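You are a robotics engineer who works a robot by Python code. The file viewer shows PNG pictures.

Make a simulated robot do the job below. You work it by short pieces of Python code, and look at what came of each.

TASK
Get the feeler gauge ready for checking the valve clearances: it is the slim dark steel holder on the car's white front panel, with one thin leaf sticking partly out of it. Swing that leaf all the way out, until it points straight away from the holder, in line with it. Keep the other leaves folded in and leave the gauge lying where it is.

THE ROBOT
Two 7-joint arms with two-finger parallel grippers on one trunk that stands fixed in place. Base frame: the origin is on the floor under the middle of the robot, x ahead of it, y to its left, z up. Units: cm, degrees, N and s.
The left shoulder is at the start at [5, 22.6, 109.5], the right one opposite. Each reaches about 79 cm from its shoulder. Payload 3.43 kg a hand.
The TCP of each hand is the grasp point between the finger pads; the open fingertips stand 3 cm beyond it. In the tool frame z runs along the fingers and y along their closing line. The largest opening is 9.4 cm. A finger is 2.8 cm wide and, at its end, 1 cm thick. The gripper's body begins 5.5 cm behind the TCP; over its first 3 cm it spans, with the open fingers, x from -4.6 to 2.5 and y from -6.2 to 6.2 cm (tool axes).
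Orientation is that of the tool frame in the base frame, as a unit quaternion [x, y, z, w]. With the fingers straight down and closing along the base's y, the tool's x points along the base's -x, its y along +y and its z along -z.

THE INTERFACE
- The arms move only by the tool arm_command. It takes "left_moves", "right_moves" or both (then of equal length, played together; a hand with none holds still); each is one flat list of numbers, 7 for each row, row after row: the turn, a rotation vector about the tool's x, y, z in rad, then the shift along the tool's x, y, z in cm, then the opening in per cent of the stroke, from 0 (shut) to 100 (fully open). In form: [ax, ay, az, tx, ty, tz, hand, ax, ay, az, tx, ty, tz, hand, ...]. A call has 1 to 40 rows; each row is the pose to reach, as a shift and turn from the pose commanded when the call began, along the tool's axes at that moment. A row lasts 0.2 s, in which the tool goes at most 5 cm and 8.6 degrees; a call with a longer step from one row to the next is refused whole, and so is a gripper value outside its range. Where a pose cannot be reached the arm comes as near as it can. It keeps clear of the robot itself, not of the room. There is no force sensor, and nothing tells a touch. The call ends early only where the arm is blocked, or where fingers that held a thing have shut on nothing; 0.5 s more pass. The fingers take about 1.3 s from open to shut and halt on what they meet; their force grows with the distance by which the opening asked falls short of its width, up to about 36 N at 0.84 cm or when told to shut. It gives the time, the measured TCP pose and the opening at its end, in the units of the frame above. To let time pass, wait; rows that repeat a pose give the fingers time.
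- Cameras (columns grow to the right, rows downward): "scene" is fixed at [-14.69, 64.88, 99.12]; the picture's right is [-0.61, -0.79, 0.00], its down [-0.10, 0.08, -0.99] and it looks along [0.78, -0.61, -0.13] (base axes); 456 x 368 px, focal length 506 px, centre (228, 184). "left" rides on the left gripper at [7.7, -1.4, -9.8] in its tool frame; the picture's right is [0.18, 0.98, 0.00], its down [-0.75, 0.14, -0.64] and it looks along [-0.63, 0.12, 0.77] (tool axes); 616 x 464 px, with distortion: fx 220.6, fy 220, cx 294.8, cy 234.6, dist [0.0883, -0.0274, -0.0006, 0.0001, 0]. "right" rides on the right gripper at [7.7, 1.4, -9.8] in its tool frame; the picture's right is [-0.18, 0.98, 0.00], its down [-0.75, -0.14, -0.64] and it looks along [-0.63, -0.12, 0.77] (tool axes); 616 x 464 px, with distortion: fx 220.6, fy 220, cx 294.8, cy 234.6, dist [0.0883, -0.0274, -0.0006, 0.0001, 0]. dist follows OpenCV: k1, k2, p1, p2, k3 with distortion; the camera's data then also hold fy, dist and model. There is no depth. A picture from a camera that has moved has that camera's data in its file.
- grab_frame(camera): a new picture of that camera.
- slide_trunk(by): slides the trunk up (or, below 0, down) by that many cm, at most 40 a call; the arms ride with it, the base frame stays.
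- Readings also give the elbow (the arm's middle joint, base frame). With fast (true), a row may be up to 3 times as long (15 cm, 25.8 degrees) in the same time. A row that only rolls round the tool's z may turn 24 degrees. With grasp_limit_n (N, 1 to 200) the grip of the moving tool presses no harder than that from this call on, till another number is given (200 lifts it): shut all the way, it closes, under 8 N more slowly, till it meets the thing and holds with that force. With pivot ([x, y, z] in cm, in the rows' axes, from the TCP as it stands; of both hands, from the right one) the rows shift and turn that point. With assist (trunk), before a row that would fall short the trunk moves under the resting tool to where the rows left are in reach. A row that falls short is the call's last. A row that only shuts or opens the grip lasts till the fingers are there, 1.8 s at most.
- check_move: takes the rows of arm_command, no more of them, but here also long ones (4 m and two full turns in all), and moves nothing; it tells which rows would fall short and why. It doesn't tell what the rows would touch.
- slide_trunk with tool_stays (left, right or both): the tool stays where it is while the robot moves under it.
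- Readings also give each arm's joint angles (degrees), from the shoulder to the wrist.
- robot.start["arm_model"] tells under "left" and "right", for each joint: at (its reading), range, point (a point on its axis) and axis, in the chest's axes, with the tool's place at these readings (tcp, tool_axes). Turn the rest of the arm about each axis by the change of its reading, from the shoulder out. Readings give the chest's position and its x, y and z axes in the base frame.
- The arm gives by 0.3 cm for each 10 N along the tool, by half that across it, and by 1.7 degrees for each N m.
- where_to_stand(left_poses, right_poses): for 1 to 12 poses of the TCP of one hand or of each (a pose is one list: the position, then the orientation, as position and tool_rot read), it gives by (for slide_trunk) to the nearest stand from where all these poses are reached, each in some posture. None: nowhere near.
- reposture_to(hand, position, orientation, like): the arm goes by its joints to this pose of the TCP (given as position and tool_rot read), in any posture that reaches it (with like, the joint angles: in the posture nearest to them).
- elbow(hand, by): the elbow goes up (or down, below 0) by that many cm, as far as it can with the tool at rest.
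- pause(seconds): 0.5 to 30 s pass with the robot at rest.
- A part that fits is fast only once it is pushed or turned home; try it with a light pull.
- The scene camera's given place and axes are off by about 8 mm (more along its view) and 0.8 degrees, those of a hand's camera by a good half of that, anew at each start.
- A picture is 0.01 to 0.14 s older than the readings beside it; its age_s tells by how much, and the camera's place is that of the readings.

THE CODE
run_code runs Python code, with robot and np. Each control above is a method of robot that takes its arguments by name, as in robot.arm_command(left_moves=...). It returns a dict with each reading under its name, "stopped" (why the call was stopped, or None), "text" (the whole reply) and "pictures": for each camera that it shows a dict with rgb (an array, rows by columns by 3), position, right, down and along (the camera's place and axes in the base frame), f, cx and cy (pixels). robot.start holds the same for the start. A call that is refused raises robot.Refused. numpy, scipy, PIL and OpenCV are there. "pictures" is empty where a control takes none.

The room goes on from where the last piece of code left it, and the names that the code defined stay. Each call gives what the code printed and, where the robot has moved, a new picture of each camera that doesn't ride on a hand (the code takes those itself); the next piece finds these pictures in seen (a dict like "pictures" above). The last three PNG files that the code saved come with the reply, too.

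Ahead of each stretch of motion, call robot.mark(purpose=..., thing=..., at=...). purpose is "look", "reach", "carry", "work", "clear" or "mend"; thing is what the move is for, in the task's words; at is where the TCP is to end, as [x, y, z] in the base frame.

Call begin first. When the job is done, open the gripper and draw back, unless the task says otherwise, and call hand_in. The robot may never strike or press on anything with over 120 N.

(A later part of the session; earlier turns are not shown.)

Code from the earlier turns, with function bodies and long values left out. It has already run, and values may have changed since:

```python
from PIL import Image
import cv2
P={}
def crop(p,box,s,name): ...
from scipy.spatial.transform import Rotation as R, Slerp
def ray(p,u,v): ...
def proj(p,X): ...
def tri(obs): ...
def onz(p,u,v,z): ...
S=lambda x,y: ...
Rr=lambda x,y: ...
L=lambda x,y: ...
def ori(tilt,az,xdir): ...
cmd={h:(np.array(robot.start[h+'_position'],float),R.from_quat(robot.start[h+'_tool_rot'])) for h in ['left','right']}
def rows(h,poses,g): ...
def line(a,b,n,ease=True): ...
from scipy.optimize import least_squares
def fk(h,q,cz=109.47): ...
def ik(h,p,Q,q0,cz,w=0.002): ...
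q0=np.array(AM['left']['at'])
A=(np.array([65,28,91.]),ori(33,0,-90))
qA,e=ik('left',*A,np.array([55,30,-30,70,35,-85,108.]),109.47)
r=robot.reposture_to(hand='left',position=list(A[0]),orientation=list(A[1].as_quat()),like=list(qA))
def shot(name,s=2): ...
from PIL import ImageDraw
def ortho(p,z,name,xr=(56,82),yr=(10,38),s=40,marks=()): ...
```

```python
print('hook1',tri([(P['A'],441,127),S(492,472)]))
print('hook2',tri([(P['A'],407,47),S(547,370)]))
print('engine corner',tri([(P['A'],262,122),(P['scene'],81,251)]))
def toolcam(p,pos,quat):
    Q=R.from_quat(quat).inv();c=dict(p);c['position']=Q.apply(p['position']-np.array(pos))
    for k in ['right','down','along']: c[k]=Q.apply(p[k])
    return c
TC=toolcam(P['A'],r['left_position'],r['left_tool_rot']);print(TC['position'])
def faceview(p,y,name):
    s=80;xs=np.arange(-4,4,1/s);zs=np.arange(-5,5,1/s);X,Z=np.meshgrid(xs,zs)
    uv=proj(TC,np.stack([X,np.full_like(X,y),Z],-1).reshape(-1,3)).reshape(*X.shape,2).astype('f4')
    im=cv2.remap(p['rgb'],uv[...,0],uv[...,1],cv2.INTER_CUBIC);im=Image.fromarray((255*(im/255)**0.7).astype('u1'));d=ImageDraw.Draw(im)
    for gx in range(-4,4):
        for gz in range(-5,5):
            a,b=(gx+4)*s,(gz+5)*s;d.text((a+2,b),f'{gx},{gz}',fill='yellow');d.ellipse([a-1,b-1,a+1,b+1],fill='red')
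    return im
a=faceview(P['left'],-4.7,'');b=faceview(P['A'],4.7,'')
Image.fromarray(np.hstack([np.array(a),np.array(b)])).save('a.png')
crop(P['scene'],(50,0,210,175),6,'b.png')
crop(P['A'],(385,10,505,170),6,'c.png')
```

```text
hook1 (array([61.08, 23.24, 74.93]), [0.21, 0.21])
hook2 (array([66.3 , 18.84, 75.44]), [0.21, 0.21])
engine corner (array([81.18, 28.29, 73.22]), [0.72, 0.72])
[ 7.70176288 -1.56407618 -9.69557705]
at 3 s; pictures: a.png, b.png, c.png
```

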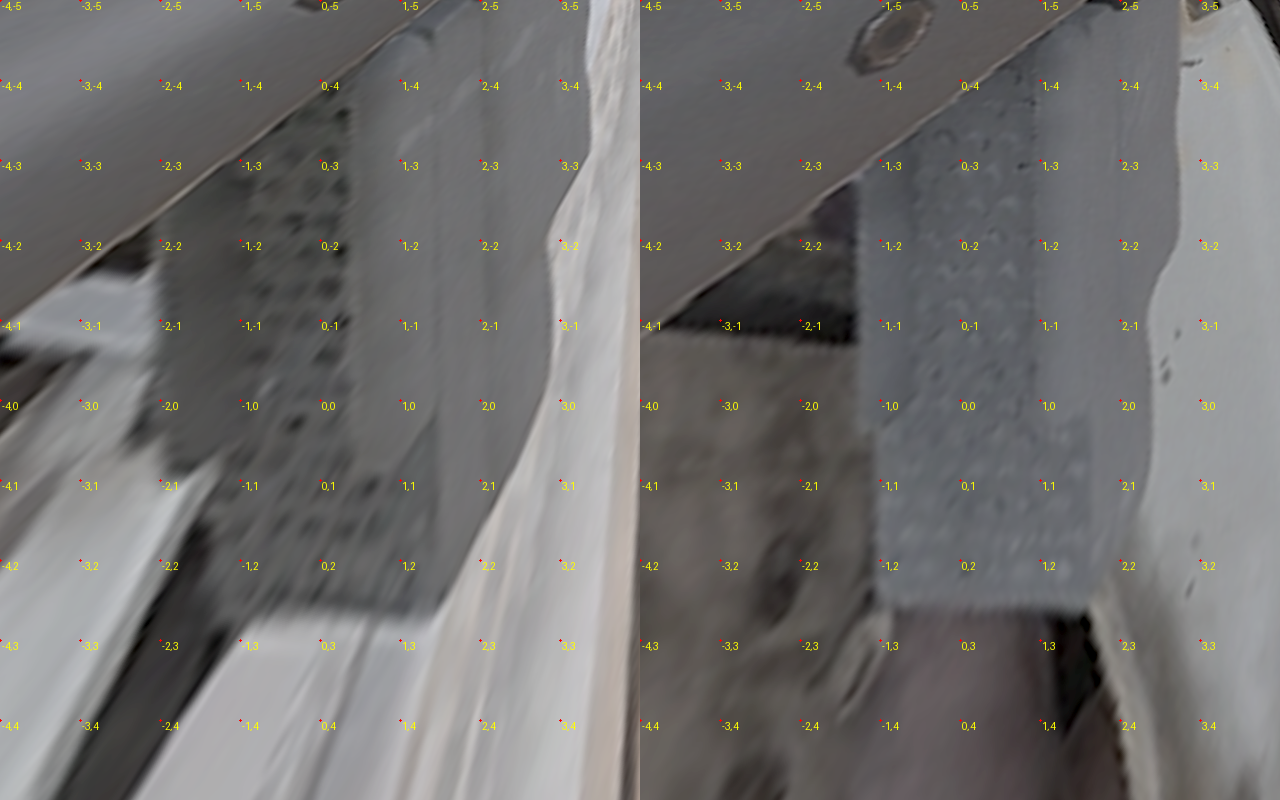

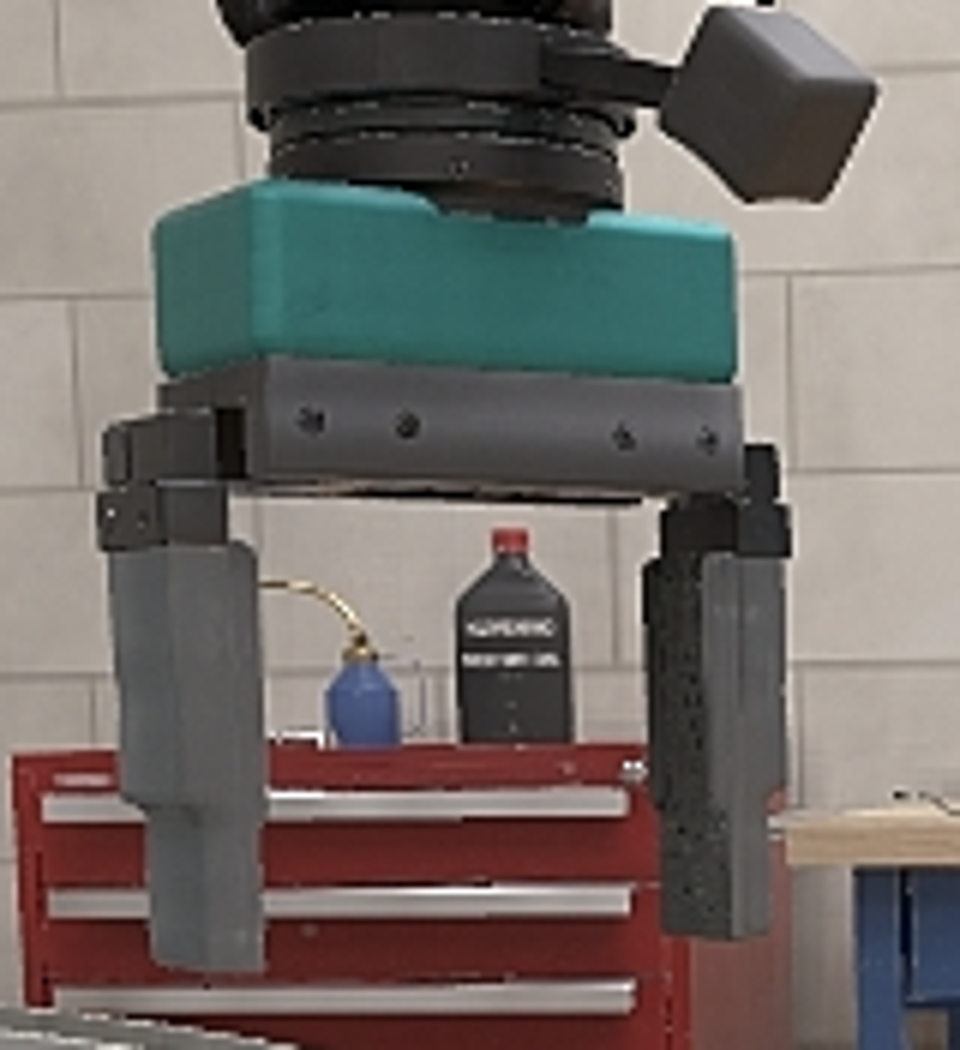

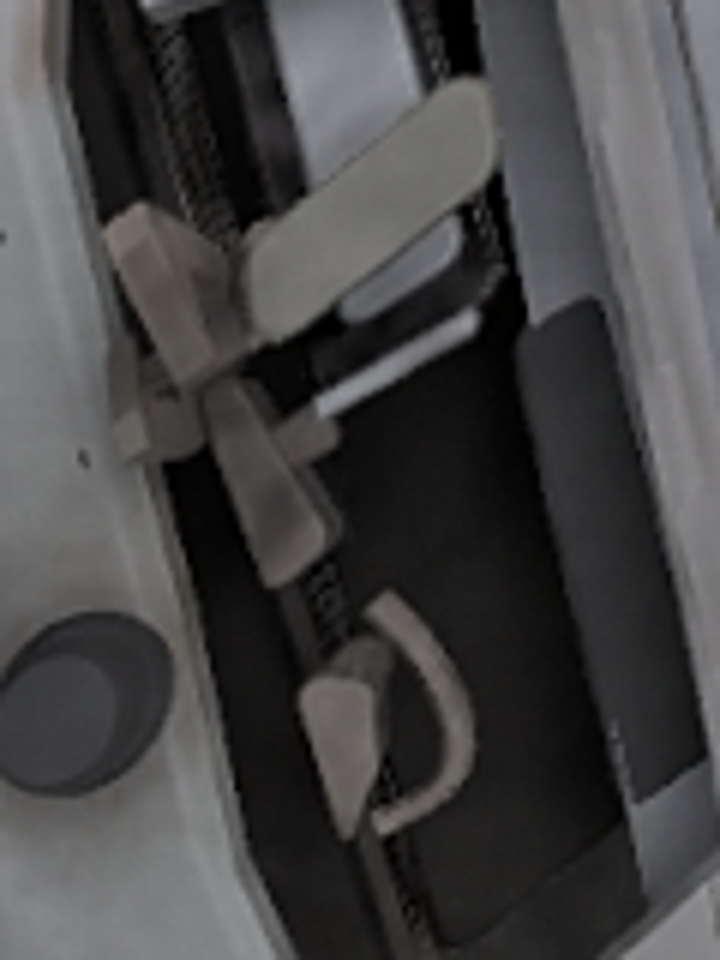

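```python
ZT=2.6
hooks=np.array([[66.3,18.8,76],[65.2,19.9,76],[65.5,20.8,74.5],[61.1,23.2,75.3],[60,24.6,75],[64.9,24.8,73.4],[66,24.8,73.4],[64.9,25.9,73.4]])
def boxdist(p,Q,pts):
    l=Q.inv().apply(pts-p);o=[]
    for lo,hi in [((-4.6,-5,-11),(2.5,5,-5.5)),((5.5,-3.5,-14),(10.5,.7,-9))]:
        o.append(np.linalg.norm(np.maximum(0,np.maximum(np.array(lo)-l,l-np.array(hi))),axis=1).min())
    return np.round(o,1)
qn=np.array(r['left_joint angles'])
for t,az,xd in [(36,-25,-90),(38,-25,-90),(38,-30,-90),(40,-30,-90),(40,-25,-95),(42,-30,-95)]:
    Q=ori(t,az,xd);c=np.array([74.2,23.0,71.6]);p=c-Q.apply([-1.4,1,ZT])
    q,e=ik('left',p,Q,qn,97.5)
    print(t,az,xd,p.round(1),q.round(0),round(e,2),boxdist(p,Q,hooks))
    print('   ',[(p+Q.apply([x,y,ZT])).round(1).tolist() for x in(-1.4,1.4) for y in (1,-1)])
    print('   ',robot.check_move(left_moves=rows('left',line(cmd['left'],(p+[0,0,12],Q),8),0))['text'])
```

```text
36 -25 -90 [73.6 22.4 74.6] [ 71.  11. -27.  27.  44. -62.  89.] 0.0 [1.8 7. ]
    [[74.2, 23.0, 71.6], [75.9, 23.1, 72.7], [74.0, 20.3, 72.3], [75.7, 20.4, 73.4]]
    every row is in reach
38 -25 -90 [73.5 22.4 74.6] [ 68.  12. -27.  32.  45. -61.  90.] 0.0 [1.6 6.8]
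    [[74.2, 23.0, 71.6], [75.9, 23.2, 72.7], [74.0, 20.3, 72.3], [75.6, 20.5, 73.4]]
    every row is in reach
38 -30 -90 [73.5 22.6 74.6] [ 71.  11. -24.  25.  47. -61.  85.] 0.0 [2.1 7.3]
    [[74.2, 23.0, 71.6], [75.9, 23.2, 72.7], [73.9, 20.3, 72.5], [75.6, 20.5, 73.5]]
    every row is in reach
40 -30 -90 [73.4 22.6 74.6] [ 68.  12. -24.  30.  48. -61.  86.] 0.0 [2.  7.1]
    [[74.2, 23.0, 71.6], [75.8, 23.2, 72.7], [73.9, 20.4, 72.5], [75.6, 20.6, 73.6]]
    every row is in reach
40 -25 -95 [73.3 22.4 74.5] [ 66.  14. -27.  37.  46. -60.  86.] 0.0 [1.6 6.2]
    [[74.2, 23.0, 71.6], [75.8, 23.0, 72.8], [73.8, 20.3, 72.2], [75.3, 20.3, 73.4]]
    every row is in reach
42 -30 -95 [73.2 22.6 74.5] [ 66.  14. -24.  35.  49. -60.  82.] 0.0 [2.  6.5]
    [[74.2, 23.0, 71.6], [75.8, 23.1, 72.8], [73.7, 20.4, 72.4], [75.3, 20.4, 73.6]]
    every row is in reach
at 3 s; pictures: scene
```

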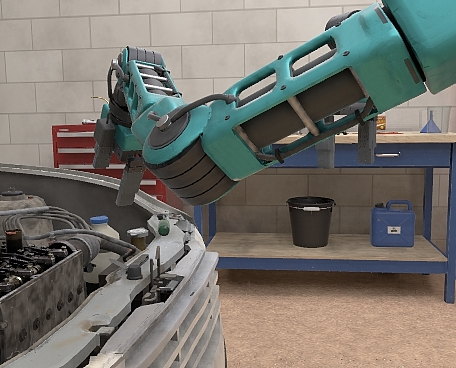

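```python
LOG={}
def go(poses,g=0,**k):
    global r
    r=robot.arm_command(left_moves=rows('left',poses,g),**k)
    cmd['left']=poses[-1]
    print('stopped',r['stopped'],'t',r['clock'],'pos',r['left_position'],'err',(np.array(r['left_position'])-poses[-1][0]).round(2),np.degrees((R.from_quat(r['left_tool_rot'])*poses[-1][1].inv()).as_rotvec()).round(2),'w',r['left_gripper_width'],r['left_joint angles'],r['chest position'])
Q1=ori(38,-28,-90);p1=np.array([74.2,22.8,71.6])-Q1.apply([-1.4,1,ZT])
B=(p1+[0,0,14.9],Q1)
robot.mark(purpose='reach',thing='feeler gauge leaf',at=list(p1+[0,0,3.2]))
go(line(cmd['left'],B,8),np.maximum(0,np.linspace(85,-15,8)))
shot('B');LOG['B']=(cmd['left'],r)
r=robot.slide_trunk(by=-11.7);print(r['text'])
cmd['left']=(B[0]+[0,0,-11.7],Q1)
shot('C');LOG['C']=(cmd['left'],r)
```

```text
stopped None t 5.5 pos [73.61, 22.08, 89.49] err [ 0.11 -0.22 -0.01] [-0.12  0.02 -0.13] w 0.01 [71.4, 12.0, -26.2, 31.0, 46.2, -64.7, 89.9] [-0.03, 0.0, 109.48]
clock: 7.5
left_position: [73.49, 22.16, 77.85]
left_tool_rot: [-0.668, 0.669, -0.312, 0.094]
left_gripper_width: 0.01
left_joint angles: [71.4, 12.4, -27.1, 31.4, 46.9, -64.7, 90.4]
left_elbow: [34.05, 28.07, 90.09]
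right_position: [40.86, -2.99, 82.62]
right_tool_rot: [0.0, 1.0, 0.001, 0.0]
right_gripper_width: 9.4
right_joint angles: [94.7, 21.2, -88.2, 101.3, -85.1, 92.5, -99.7]
right_elbow: [33.86, -31.78, 100.12]
trunk travel left (down, up): [-0.5, 26.2]
chest position: [0.09, -0.02, 97.87]
chest axes: [[1.0, 0.0, 0.0], [0.0, 1.0, 0.0], [0.0, 0.0, 1.0]]
at 7 s; pictures: scene, B.png, C.png
```

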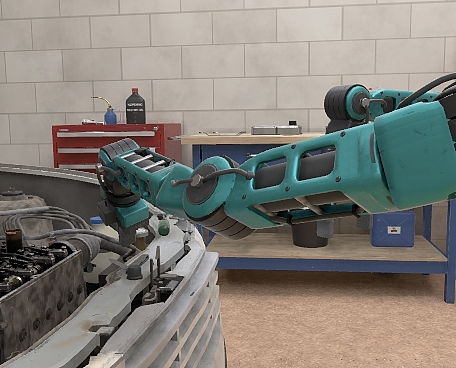

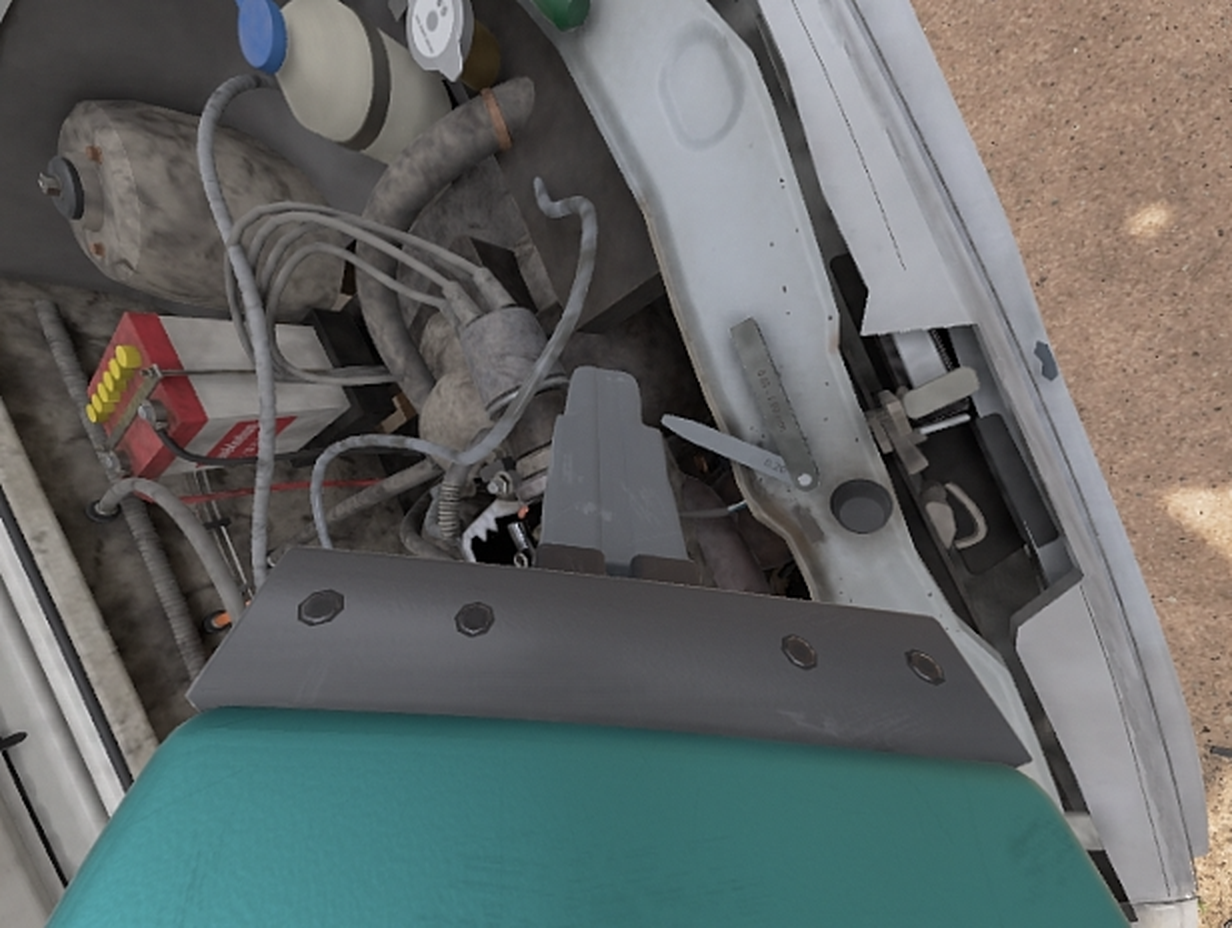

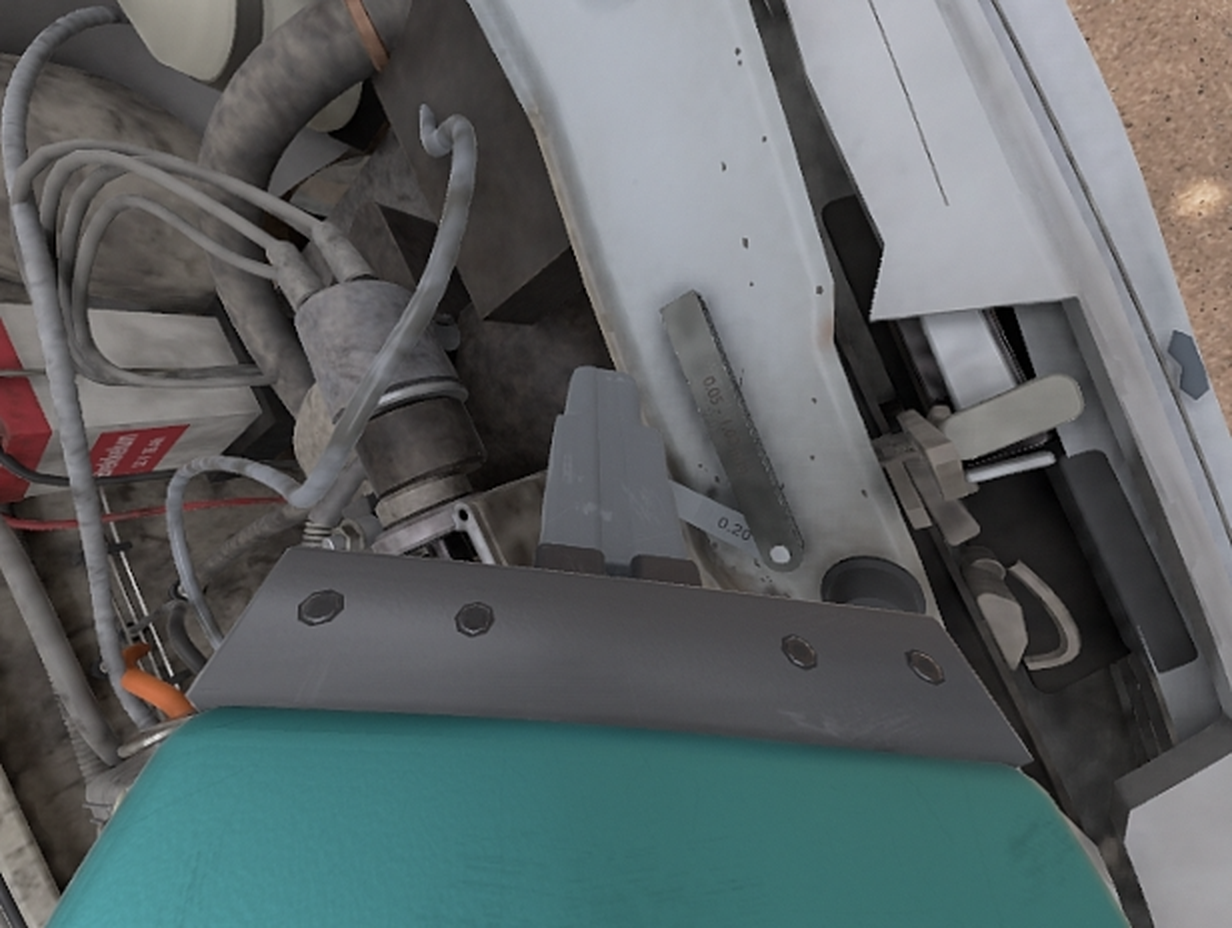

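```python
POSE={'A':A,'B':LOG['B'][0],'C':LOG['C'][0],'left':(np.array([37.48,39.09,98.15]),R.from_quat([0,1,0,0]))}
for k in POSE:
    c=toolcam(P[k],POSE[k][0],POSE[k][1].as_quat());print(k,c['position'].round(2),c['right'].round(4),c['along'].round(4))
for k in 'ABC': ortho(P[k],71.7,'o'+k+'.png',xr=(58,80),yr=(14,36),s=50)
```

```text
A [ 7.69 -1.49 -9.79] [ 0.1864  0.9825 -0.0013] [-0.6282  0.1202  0.7688]
B [ 7.81 -1.58 -9.86] [ 0.1851  0.9827 -0.0028] [-0.6275  0.1203  0.7693]
C [ 7.88 -1.55 -9.71] [0.1863 0.9825 0.    ] [-0.6298  0.1194  0.7676]
left [ 7.69 -1.35 -9.89] [1.861e-01 9.825e-01 1.000e-04] [-0.6303  0.1193  0.7672]
at 7 s; pictures: oA.png, oB.png, oC.png
```

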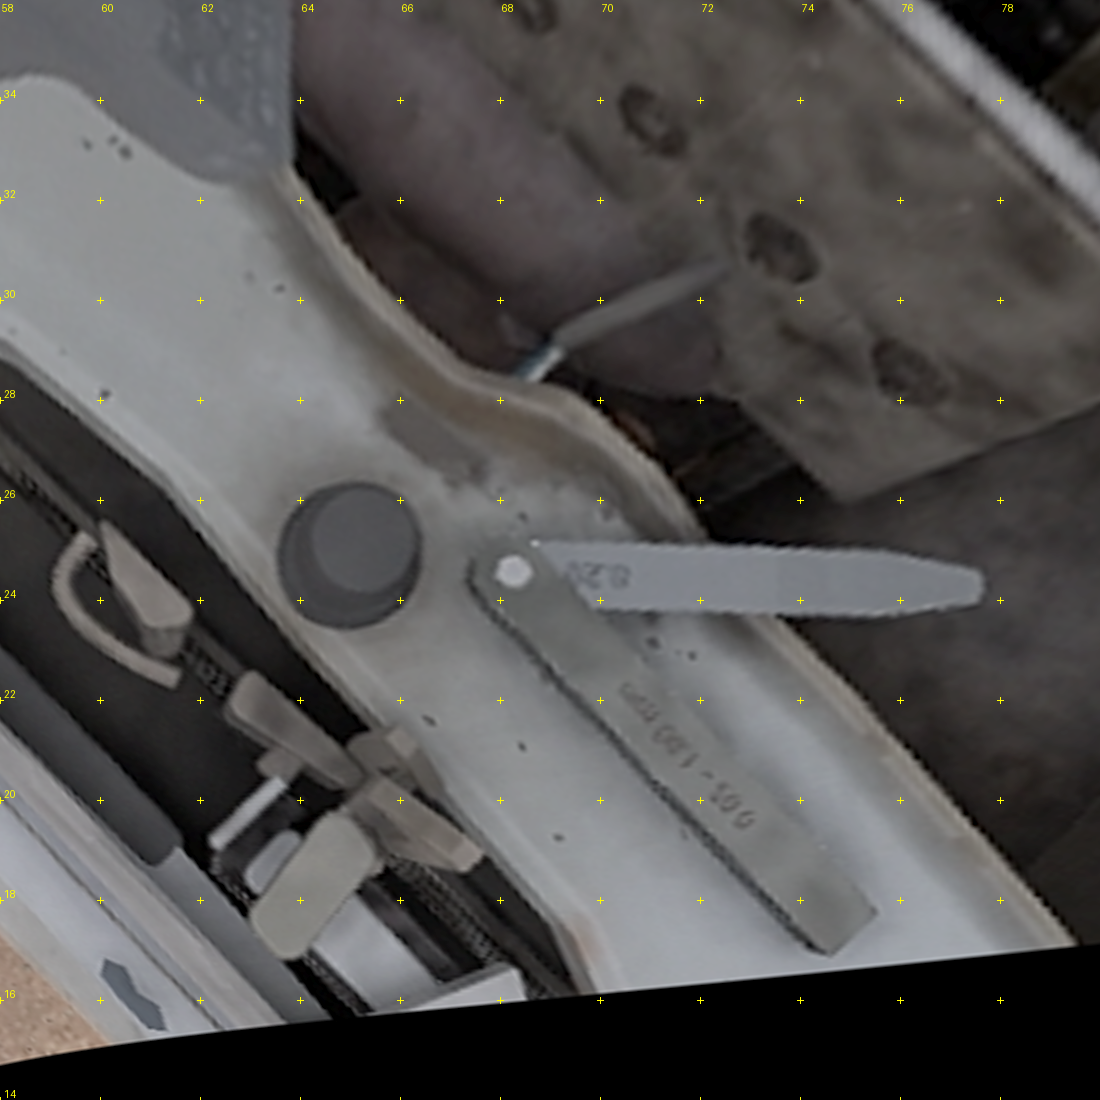

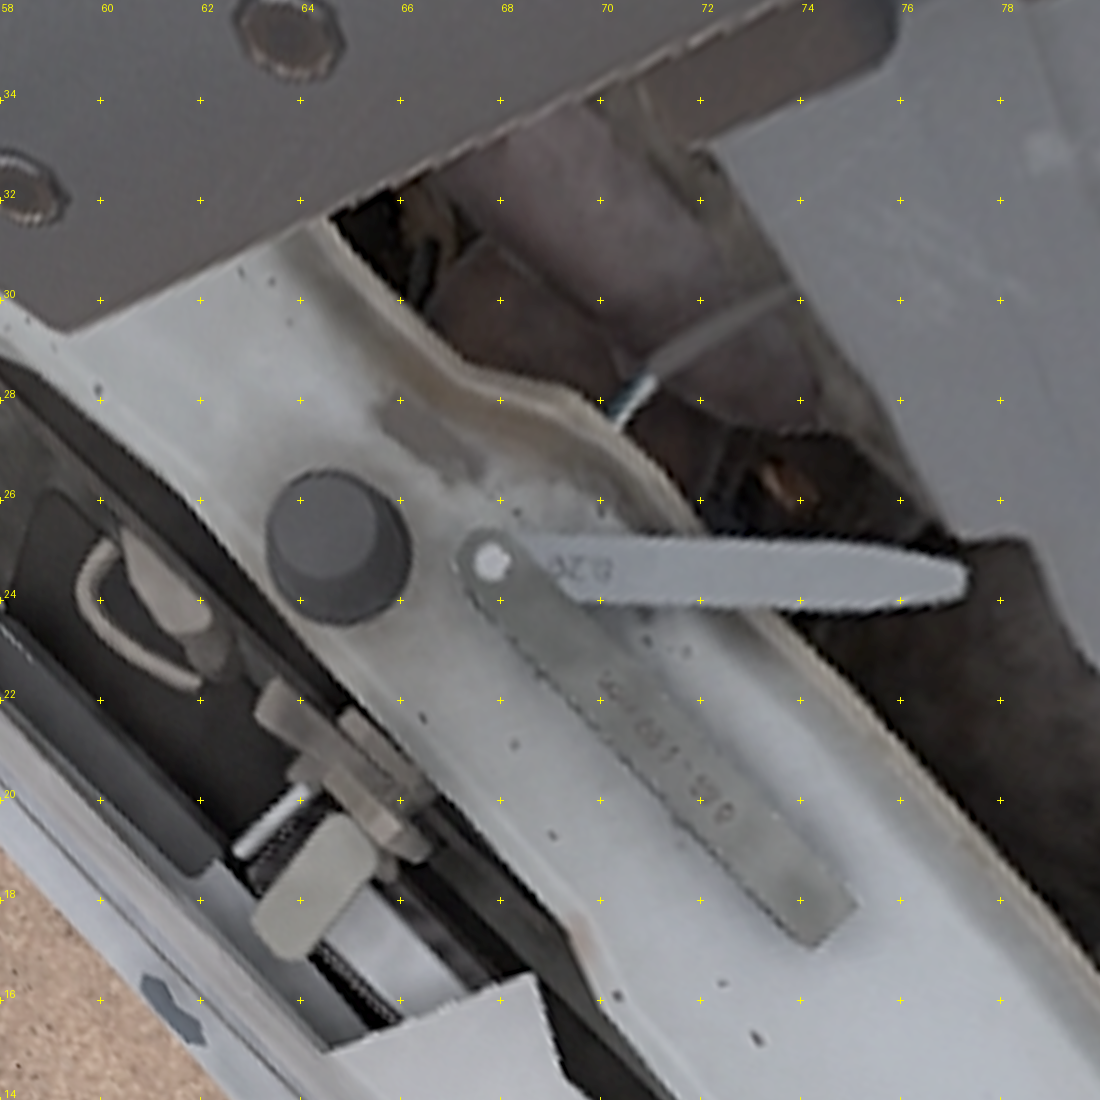

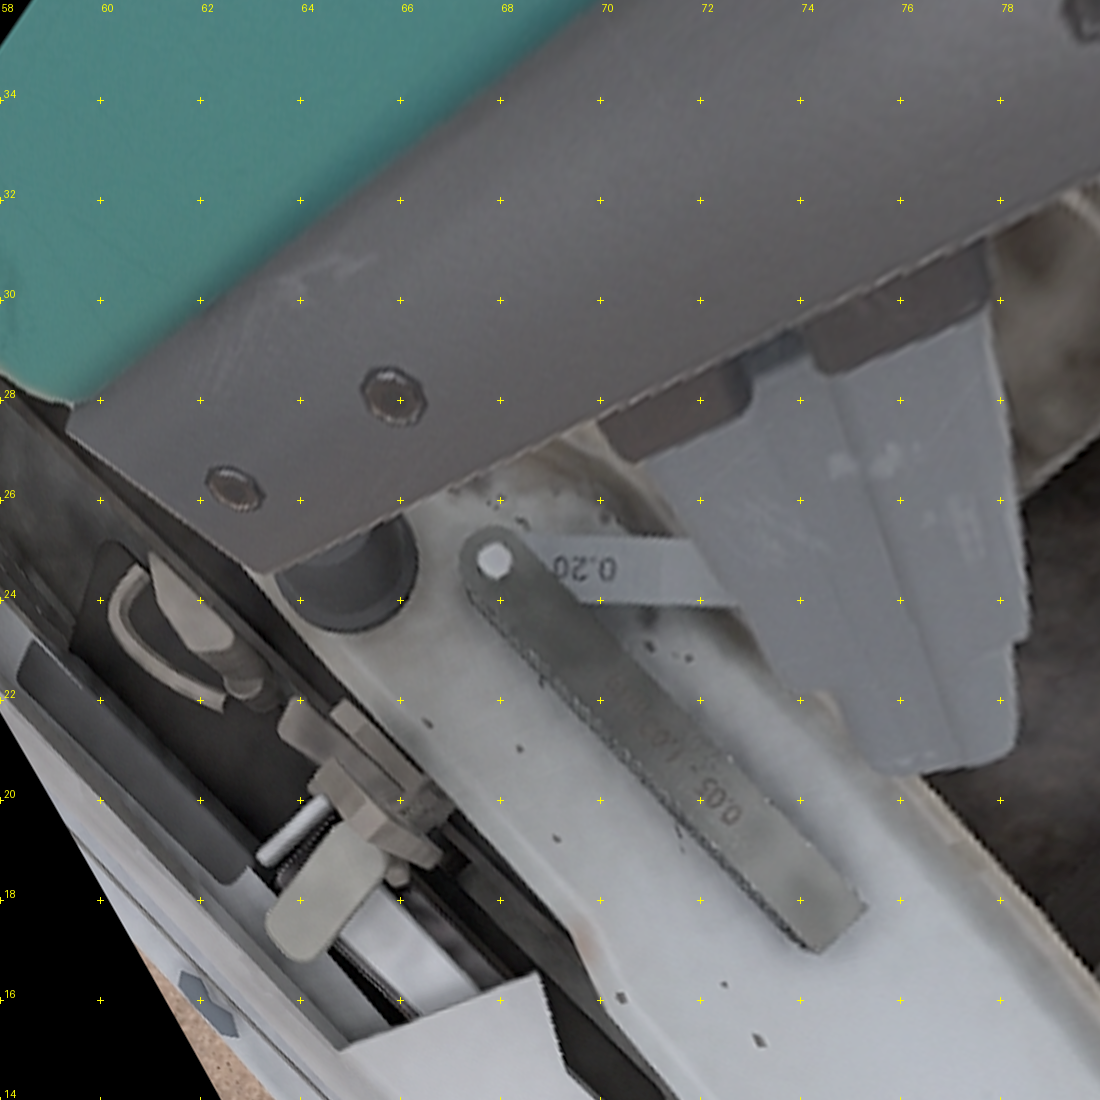

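```python
def o2p(k,a,b): return proj(P[k],[58+a/50,36-b/50,71.7])[0]
man={'pivot':dict(A=(514,571),B=(492,562),C=(495,560)),
'tip':dict(A=(985,585),B=(967,578)),
'endL':dict(A=(877,911),B=(859,904),C=(867,908)),
'endR':dict(A=(832,955),B=(815,948),C=(820,951)),
'txt0':dict(A=(620,577),B=(604,570),C=(607,569)),
's1':dict(A=(430,720),B=(423,717),C=(428,723)),
's2':dict(A=(522,746),B=(515,745),C=(520,749)),
's3':dict(A=(558,837),B=(552,835),C=(556,839)),
's4':dict(A=(653,643),B=(646,640),C=(650,647)),
's5':dict(A=(692,655),B=(686,651),C=(688,658)),
's6':dict(A=(523,517),B=(517,513),C=(523,523)),
's7':dict(A=(280,288),B=(272,282)),
's8':dict(A=(249,277),B=(241,272)),
's9':dict(A=(105,394),B=(98,390)),
'hook2':dict(A=(476,860),B=(425,853),C=(436,858)),
}
tracks={n:{k:o2p(k,*v) for k,v in d.items()} for n,d in man.items()}
mask=np.full((464,616),255,'u1');cv2.fillPoly(mask,[np.array([(0,464),(60,310),(205,160),(235,170),(225,265),(262,265),(280,175),(325,178),(352,280),(370,285),(355,225),(380,188),(500,300),(600,464)])],0)
sift=cv2.SIFT_create(contrastThreshold=0.015);F={}
for k in 'ABC':
    g=cv2.cvtColor(P[k]['rgb'],cv2.COLOR_RGB2GRAY);F[k]=sift.detectAndCompute(g,mask)
bf=cv2.BFMatcher();auto={}
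for k in 'AC':
    for m,n in bf.knnMatch(F['B'][1],F[k][1],k=2):
        if m.distance<0.75*n.distance:
            a=np.array(F['B'][0][m.queryIdx].pt)-.25;b=np.array(F[k][0][m.trainIdx].pt)-.25
            X,e=tri([(P['B'],*a),(P[k],*b)])
            if max(e)<0.006*np.linalg.norm(X-P[k]['position']) and -10<X[2]<85:
                auto.setdefault(tuple(a.round(1)),{'B':a})[k]=b
print(len(auto),sum(len(v)==3 for v in auto.values()))
for i,v in enumerate(auto.values()): tracks['a%d'%i]=v
M0=R.from_matrix(np.array([[0.1861,0.9825,0],[-0.7538,0.1428,-0.6414],[-0.6303,0.1193,0.7672]]).T);m0=np.array([7.7,-1.43,-9.8])
def mkcam(pose,mt,d=np.zeros(6),rgb=None):
    Q=R.from_rotvec(d[3:])*pose[1];Mx=(Q*R.from_rotvec(mt[3:])*M0).as_matrix()
    c=dict(P['A']);c.update(position=pose[0]+d[:3]+Q.apply(m0+mt[:3]),right=Mx[:,0],down=Mx[:,1],along=Mx[:,2],rgb=rgb);return c
crop(P['A'],(190,160,240,230),14,'a.png');crop(P['A'],(350,185,410,255),14,'b.png');crop(P['B'],(265,170,345,240),14,'c.png')
names=list(tracks);X0=np.array([tri([(P[k],*uv) for k,uv in tracks[n].items()])[0] for n in names])
idx={k:[i for i,n in enumerate(names) if k in tracks[n]] for k in 'ABC'};UV={k:np.array([tracks[names[i]][k] for i in idx[k]]) for k in 'ABC'}
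def res(x):
    mt=x[:6];X=x[24:].reshape(-1,3);o=[mt[:3]/.3,mt[3:]/.005]
    for j,k in enumerate('ABC'):
        d=x[6+6*j:12+6*j];o+=[d[:3]/.06,d[3:]/.002,((proj(mkcam(POSE[k],mt,d),X[idx[k]])-UV[k])/.3).ravel()]
    return np.concatenate(o)
s=least_squares(res,np.r_[np.zeros(24),X0.ravel()],loss='soft_l1',x_scale='jac',max_nfev=40)
print(s.x[:24].reshape(4,6).round(4),np.median(abs(s.fun)))
for n,X,Xo in zip(list(man),s.x[24:].reshape(-1,3),X0): print(n,X.round(2),Xo)
```

```text
108 4
[[-7.660e-02  6.580e-02  3.152e-01 -3.700e-03  1.100e-03  2.600e-03]
 [-4.100e-02  3.280e-02 -5.000e-03 -4.000e-04  3.600e-03  1.100e-03]
 [ 4.410e-02 -4.410e-02 -2.650e-02  5.000e-04 -3.000e-04 -1.900e-03]
 [-1.700e-03  6.800e-03  3.350e-02 -1.000e-04 -2.000e-03  5.000e-04]] 0.21725254843460107
pivot [67.93 24.61 72.28] [67.94 24.41 72.83]
tip [77.18 24.36 71.98] [76.96 24.14 72.96]
endL [75.05 18.01 72.01] [74.91 17.88 72.88]
endR [74.15 17.16 72.04] [74.05 17.05 72.88]
txt0 [70.07 24.53 72.01] [70.07 24.33 72.56]
s1 [66.51 21.78 71.2 ] [66.54 21.58 71.83]
s2 [68.36 21.24 71.17] [68.37 21.05 71.87]
s3 [69.09 19.42 71.16] [69.08 19.25 71.93]
s4 [71.   23.32 71.14] [70.97 23.11 71.83]
s5 [71.78 23.08 71.17] [71.74 22.88 71.85]
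s6 [68.43 25.9  71.02] [68.43 25.68 71.62]
s7 [63.5  30.49 71.2 ] [63.55 30.05 72.33]
s8 [62.88 30.71 71.18] [62.94 30.27 72.31]
s9 [59.97 28.4  71.06] [60.12 27.99 72.23]
hook2 [66.88 19.01 73.33] [66.89 18.82 74.13]
at 7 s; pictures: a.png, b.png, c.png
```

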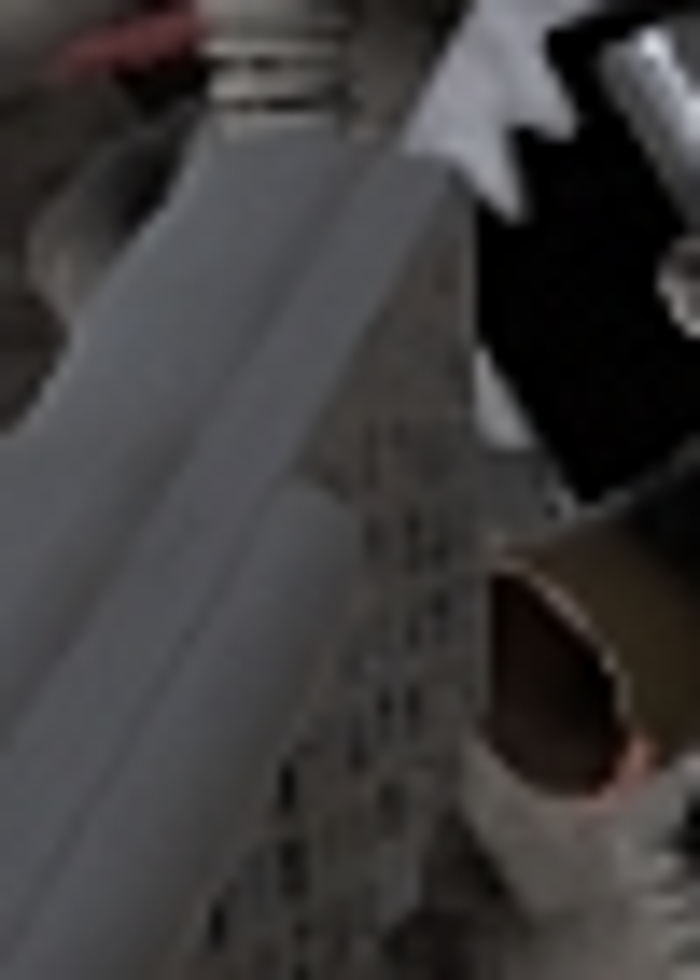

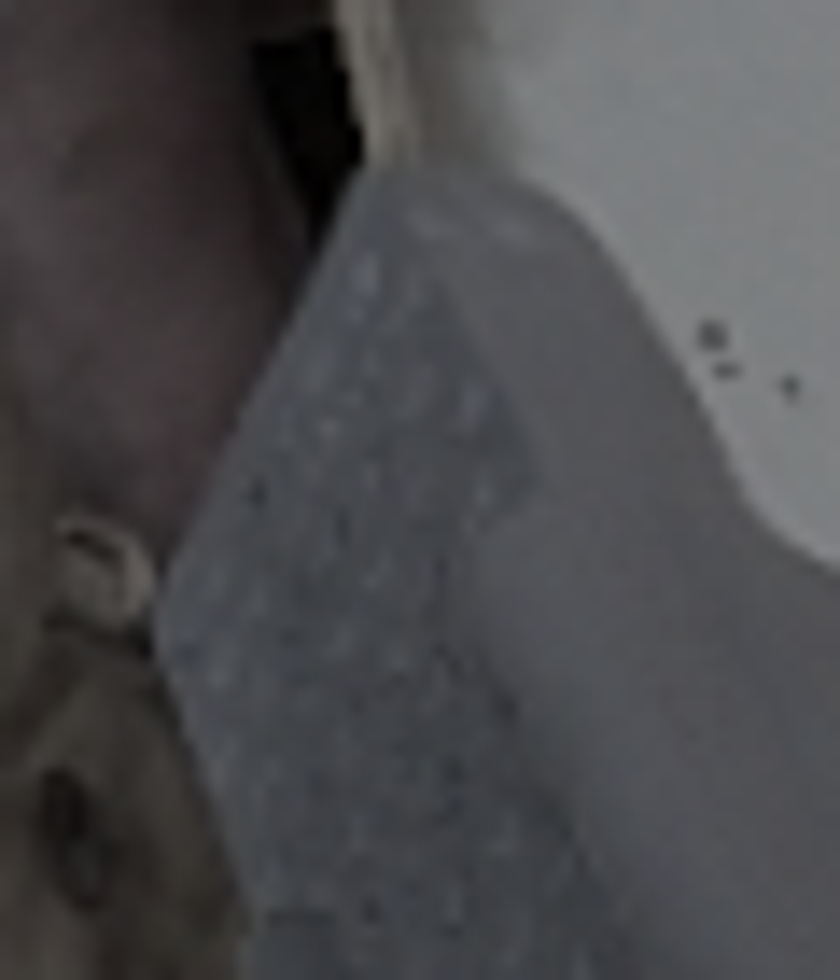

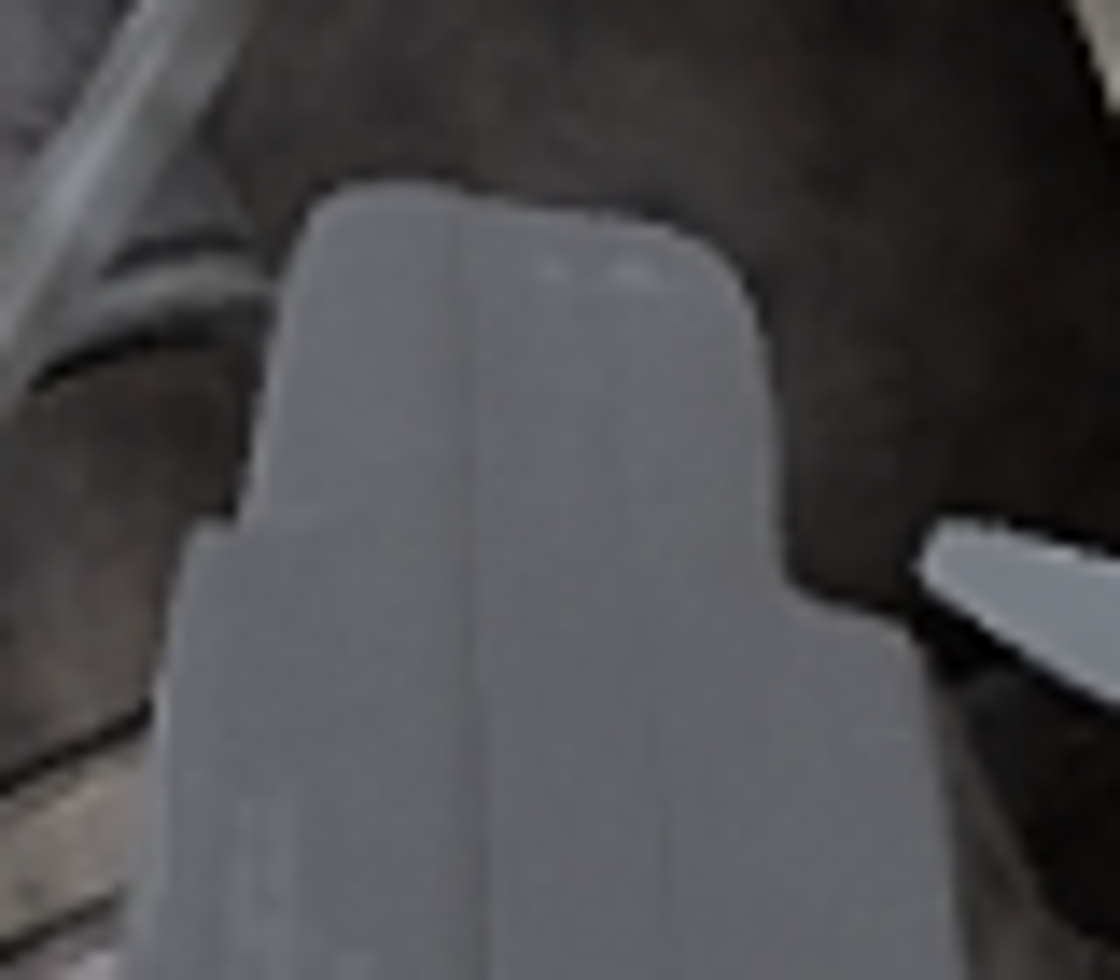

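```python
fuv=np.array([(350+370/14,185+162/14),(350+150/14,185+622/14),(190+468/14,160+162/14),(265+458/14,170+190/14)])-.5
def res2(x):
    zt,hw=x[-2:]
    c=mkcam((np.zeros(3),R.identity()),x[:6])
    f=proj(c,np.array([(hw,4.7,zt),(-hw,4.7,zt),(hw,-4.7,zt),(hw,0,zt)]))-fuv
    return np.r_[res(x[:-2]),f.ravel()/.6,(zt-2.95)/.25,(hw-1.38)/.05]
s2=least_squares(res2,np.r_[s.x,2.9,1.4],loss='soft_l1',x_scale='jac',max_nfev=30)
print(s2.x[:24].reshape(4,6).round(4),s2.x[-2:],s2.fun[-10:].round(1))
XX=s2.x[24:-2].reshape(-1,3)
for n,X in zip(list(man),XX): print(n,X.round(2))
MT=s2.x[:6]
CAM={k:mkcam(POSE[k],MT,s2.x[6+6*j:12+6*j],P[k]['rgb']) for j,k in enumerate('ABC')}
print('near pts',XX[(np.linalg.norm(XX[:,:2]-[70,27],axis=1)<17)&(XX[:,2]>69)][15:].round(1))
# panel edge: compare A and C/B back-projections at several heights
n=np.array([0.731,0.682,0])
for z in [70,70.5,71,71.5]:
    print(z,[round(float(onz(CAM[k],*o2p(k,*uv),z)@n),2) for k,uv in [('A',(925,765)),('B',(925,775)),('C',(940,790)),('A',(385,278)),('B',(385,290))]])
print('engine corner',tri([(CAM['A'],262.5,126),(CAM['C'],231,256.5)]))
tc=mkcam((np.zeros(3),R.identity()),MT)
for uv in [(310,215),(400,185),(690,235),(745,290),(775,400),(785,580),(900,625),(240,520)]:
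    o,d=ray(tc,265+uv[0]/14-.5,170+uv[1]/14-.5);print(uv,(o+d*(1.4-o[0])/d[0]).round(2))
```

```text
[[-2.422e-01 -1.826e-01  4.175e-01 -3.300e-03  8.000e-04  8.500e-03]
 [-3.410e-02  3.190e-02 -1.640e-02 -4.000e-04  2.400e-03  1.400e-03]
 [ 2.930e-02 -6.920e-02 -1.100e-02  4.000e-04  0.000e+00 -2.000e-03]
 [ 3.400e-03  1.790e-02  2.970e-02 -1.000e-04 -1.700e-03  3.000e-04]] [2.93802647 1.35013096] [-0.2 -0.4 -0.7  0.1 -0.4 -0.6  8.6  2.  -0.  -0.6]
pivot [68.27 24.85 72.26]
tip [77.54 24.56 71.99]
endL [75.37 18.19 72.  ]
endR [74.47 17.36 72.02]
txt0 [70.42 24.76 72.  ]
s1 [66.83 22.01 71.17]
s2 [68.69 21.47 71.15]
s3 [69.41 19.64 71.13]
s4 [71.35 23.54 71.12]
s5 [72.12 23.3  71.15]
s6 [68.78 26.14 71.01]
s7 [63.86 30.77 71.19]
s8 [63.24 31.   71.16]
s9 [60.31 28.69 71.02]
hook2 [67.19 19.24 73.3 ]
near pts [[70.  18.2 70.9]
 [61.3 24.8 69. ]
 [68.9 16.7 70.5]
 [67.6 18.2 69.5]
 [65.7 21.6 73.6]
 [65.9 20.8 70.9]
 [65.7 19.1 70.6]
 [64.8 18.6 69.4]
 [63.8 17.8 70. ]
 [64.6 15.6 69.5]
 [61.3 19.2 69.1]]
70 [70.96, 70.71, 70.99, 69.78, 69.48]
70.5 [70.77, 70.58, 70.77, 69.58, 69.37]
71 [70.55, 70.44, 70.54, 69.4, 69.26]
71.5 [70.35, 70.31, 70.32, 69.22, 69.14]
engine corner (array([81.62, 29.58, 73.27]), [0.0, 0.0])
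(310, 215) [ 1.4  -0.96  2.44]
(400, 185) [ 1.4  -0.58  2.84]
(690, 235) [1.4  0.69 2.82]
(745, 290) [1.4 0.9 2.4]
(775, 400) [1.4  0.95 1.51]
(785, 580) [1.4  0.87 0.19]
(900, 625) [1.4  1.29 0.  ]
(240, 520) [ 1.4  -1.16  0.05]
at 7 s; pictures: none, as the robot has not moved
```

```python
fuv[3]=np.array([265+530/14,170+203/14])-.5
s2=least_squares(res2,s2.x,loss='soft_l1',x_scale='jac',max_nfev=20)
XX=s2.x[24:-2].reshape(-1,3);G=dict(zip(man,XX));MT=s2.x[:6];print(MT.round(3),s2.x[-2:],s2.fun[-10:].round(1))
print({k:v.round(2).tolist() for k,v in G.items()})
CAM={k:mkcam(POSE[k],MT,s2.x[6+6*j:12+6*j],P[k]['rgb']) for j,k in enumerate('ABC')}
PV=G['pivot'][:2].copy();ang=lambda v:np.degrees(np.arctan2(v[1],v[0]))
print('holder',ang(PV-(G['endL']+G['endR'])[:2]/2),'leaf',ang(G['tip'][:2]-PV))
FP=np.array([(sx*a,sy*b,c) for a,b,c in [(1.35,.65,2.92),(1.38,.92,2.45),(1.4,.97,.2)] for sx in(-1,1) for sy in(-1,1)])
ZL=71.99
def section(p,Q):
    W=p+Q.apply(FP);lo=W[W[:,2]<ZL];hi=W[W[:,2]>=ZL]
    return np.array([a+(b-a)*(ZL-a[2])/(b[2]-a[2]) for a in lo for b in hi])[:,:2]
from scipy.interpolate import PchipInterpolator
sch=PchipInterpolator([-10,-2,45,90,133,145],[[41,-26,-90,71.35,7.3],[41,-25,-90,71.35,7.3],[35,-5,-98,71.35,7.2],[26,0,-112,71.42,7.1],[20,-5,-125,71.58,7.0],[20,-5,-125,71.58,7.0]])
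def push(phi,pv=None,gap=0):
    pv=PV if pv is None else pv
    t,az,xd,zl,rc=sch(phi);Q=ori(t,az,xd);p=np.array([0,0,zl-Q.apply(FP)[:,2].min()])
    sec=section(p,Q);u=np.array([np.cos(np.radians(phi)),np.sin(np.radians(phi))]);m=np.array([-u[1],u[0]])
    p[:2]=pv+u*(rc-((sec@u).max()+(sec@u).min())/2)+m*(-0.64-gap-(sec@m).max())
    return p,Q
qn=np.array(r['left_joint angles'])
for phi in [-6,10,25,45,60,75,90,105,120,133]:
    p,Q=push(phi);qn,e=ik('left',p,Q,qn,97.8);W=p+Q.apply(FP)
    print(phi,p.round(2),'low',W[W[:,2].argmin()].round(2),'n',(W@n).min().round(1) if not isinstance(n,str) else '',qn.round(0),round(e,2),boxdist(p,Q,hooks+[.3,.2,0]),fk('left',qn,97.8)[2][3].round(0))
path=line(cmd['left'],push(-6),6)+[push(f) for f in np.linspace(-3,133,32)]
print(robot.check_move(left_moves=rows('left',path,0))['text'])
mk=np.vstack([section(*push(f)) for f in [-6,30,60,90,133]])
ortho(CAM['A'],ZL,'o.png',xr=(58,80),yr=(14,36),s=50,marks=mk);
```

```text
[-0.241 -0.206  0.419 -0.004  0.001  0.008] [2.93585023 1.34793948] [ 0.  -0.2 -0.5  0.2 -0.  -0.5  0.3  0.7 -0.1 -0.6]
{'pivot': [68.27, 24.84, 72.27], 'tip': [77.54, 24.55, 71.99], 'endL': [75.38, 18.19, 72.01], 'endR': [74.48, 17.35, 72.03], 'txt0': [70.42, 24.76, 72.01], 's1': [66.84, 22.01, 71.18], 's2': [68.69, 21.47, 71.16], 's3': [69.41, 19.64, 71.14], 's4': [71.35, 23.54, 71.13], 's5': [72.12, 23.3, 71.16], 's6': [68.78, 26.13, 71.02], 's7': [63.86, 30.76, 71.2], 's8': [63.23, 30.99, 71.18], 's9': [60.31, 28.67, 71.04], 'hook2': [67.19, 19.23, 73.32]}
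holder 133.27456827276893 leaf -1.7718428421721018
-6 [74.13 22.82 74.32] low [75.46 23.22 71.35] n 68.2 [ 68.  12. -26.  29.  47. -57.  87.] 0.0 [1.8 6.4] [33. 28. 88.]
10 [74.34 24.49 74.27] low [75.71 25.08 71.35] n 69.5 [ 68.  13. -28.  29.  46. -56.  86.] 0.0 [2.2 6.4] [33. 29. 88.]
25 [74.48 26.16 74.18] low [75.86 27.09 71.35] n 70.8 [ 70.  13. -31.  28.  42. -56.  86.] 0.0 [2.3 5.8] [34. 29. 89.]
45 [73.69 28.57 74.15] low [74.66 27.16 71.35] n 71.9 [ 70.  15. -34.  30.  39. -59.  84.] 0.0 [2.7 4.8] [33. 29. 89.]
60 [72.28 30.24 74.29] low [73.04 28.98 71.36] n 72.0 [ 68.  18. -35.  35.  39. -64.  81.] 0.0 [3.9 4.7] [33. 31. 89.]
75 [70.51 31.29 74.43] low [71.02 30.17 71.39] n 71.4 [ 67.  21. -36.  41.  40. -70.  78.] 0.0 [5.5 5.4] [32. 33. 88.]
90 [69.21 31.92 74.53] low [69.49 30.91 71.42] n 70.9 [ 66.  23. -37.  44.  41. -74.  74.] 0.0 [6.5 5.4] [32. 33. 88.]
105 [67.61 32.3  74.63] low [67.66 31.37 71.48] n 70.0 [ 65.  25. -37.  48.  43. -78.  69.] 0.0 [7.1 6. ] [31. 35. 88.]
120 [65.76 32.21 74.72] low [65.6  31.36 71.55] n 68.6 [ 63.  28. -37.  53.  45. -83.  66.] 0.0 [7.4 7. ] [30. 36. 87.]
133 [64.12 31.6  74.75] low [63.88 30.78 71.58] n 67.0 [ 61.  30. -37.  60.  46. -85.  67.] 0.0 [6.6 7.7] [29. 37. 86.]
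every row is in reach
at 7 s; pictures: scene, o.png
```

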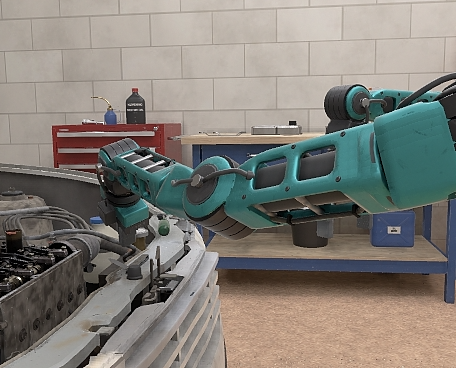

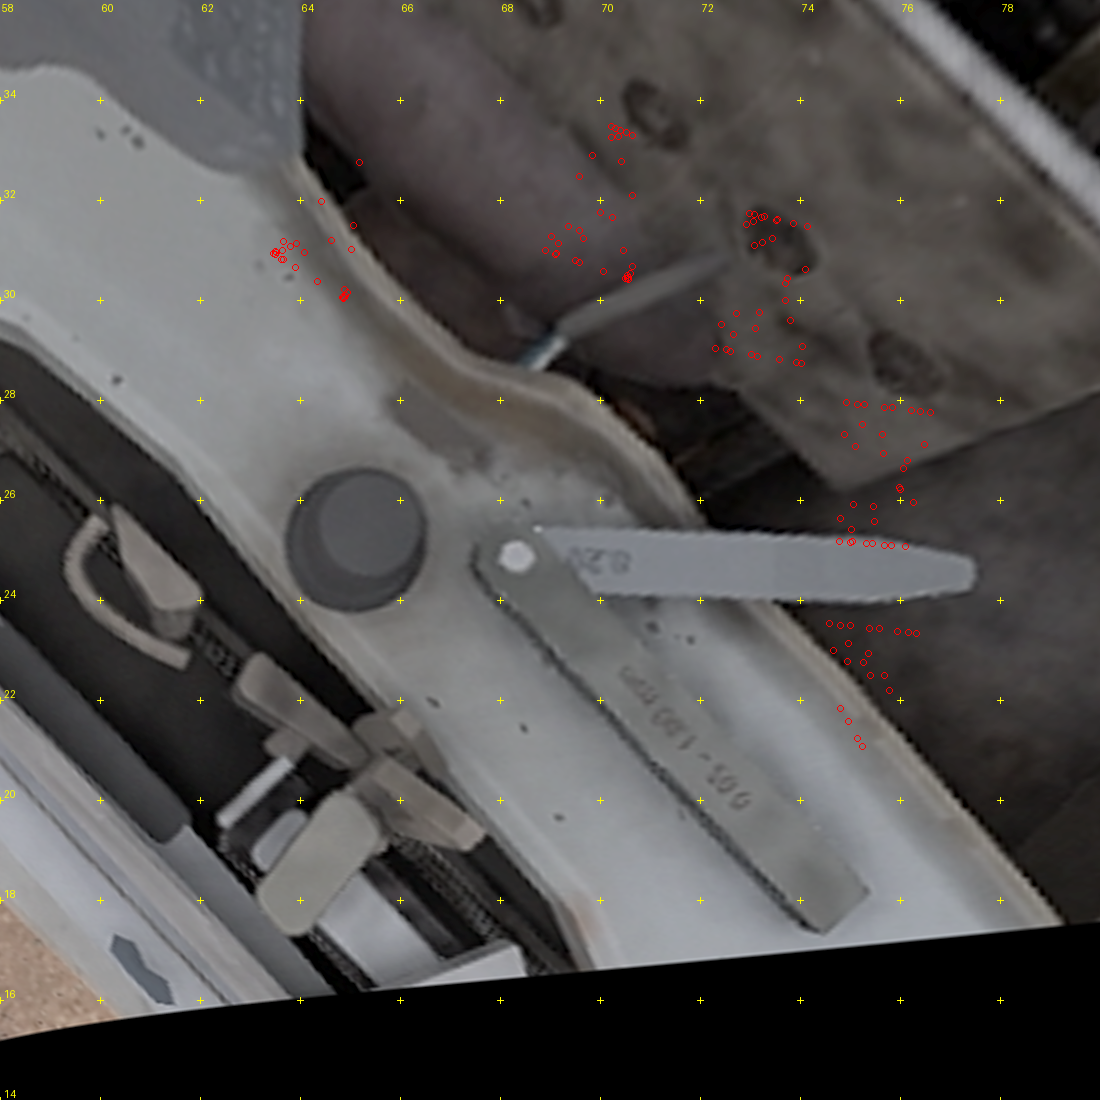

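```python
st=push(-6.5)
robot.mark(purpose='reach',thing='feeler gauge leaf',at=list(st[0]))
go(line(cmd['left'],st,6))
robot.mark(purpose='work',thing='feeler gauge leaf',at=list(push(18)[0]))
go([push(f) for f in np.linspace(-6.5,18,9)[1:]])
def look(k,**kw):
    shot(k);POSE[k]=cmd['left'];CAM[k]=mkcam(POSE[k],MT,rgb=P[k]['rgb'])
    return ortho(CAM[k],ZL,'o.png',xr=(58,80),yr=(14,36),s=50,marks=[G['pivot'],G['endL'],G['endR']],**kw)
look('D');
```

```text
stopped None t 9.1 pos [74.14, 22.76, 74.52] err [0.03 0.   0.2 ] [-0.19 -0.25 -0.11] w 0.01 [68.2, 11.9, -25.9, 29.2, 47.3, -57.1, 86.5] [0.09, -0.02, 97.87]
stopped None t 11.0 pos [74.41, 25.27, 74.32] err [-0.08 -0.1   0.09] [ 0.13 -0.17  0.12] w 0.01 [69.0, 12.9, -28.6, 28.7, 42.8, -55.9, 86.4] [0.09, -0.02, 97.87]
at 11 s; pictures: scene, D.png, o.png
```

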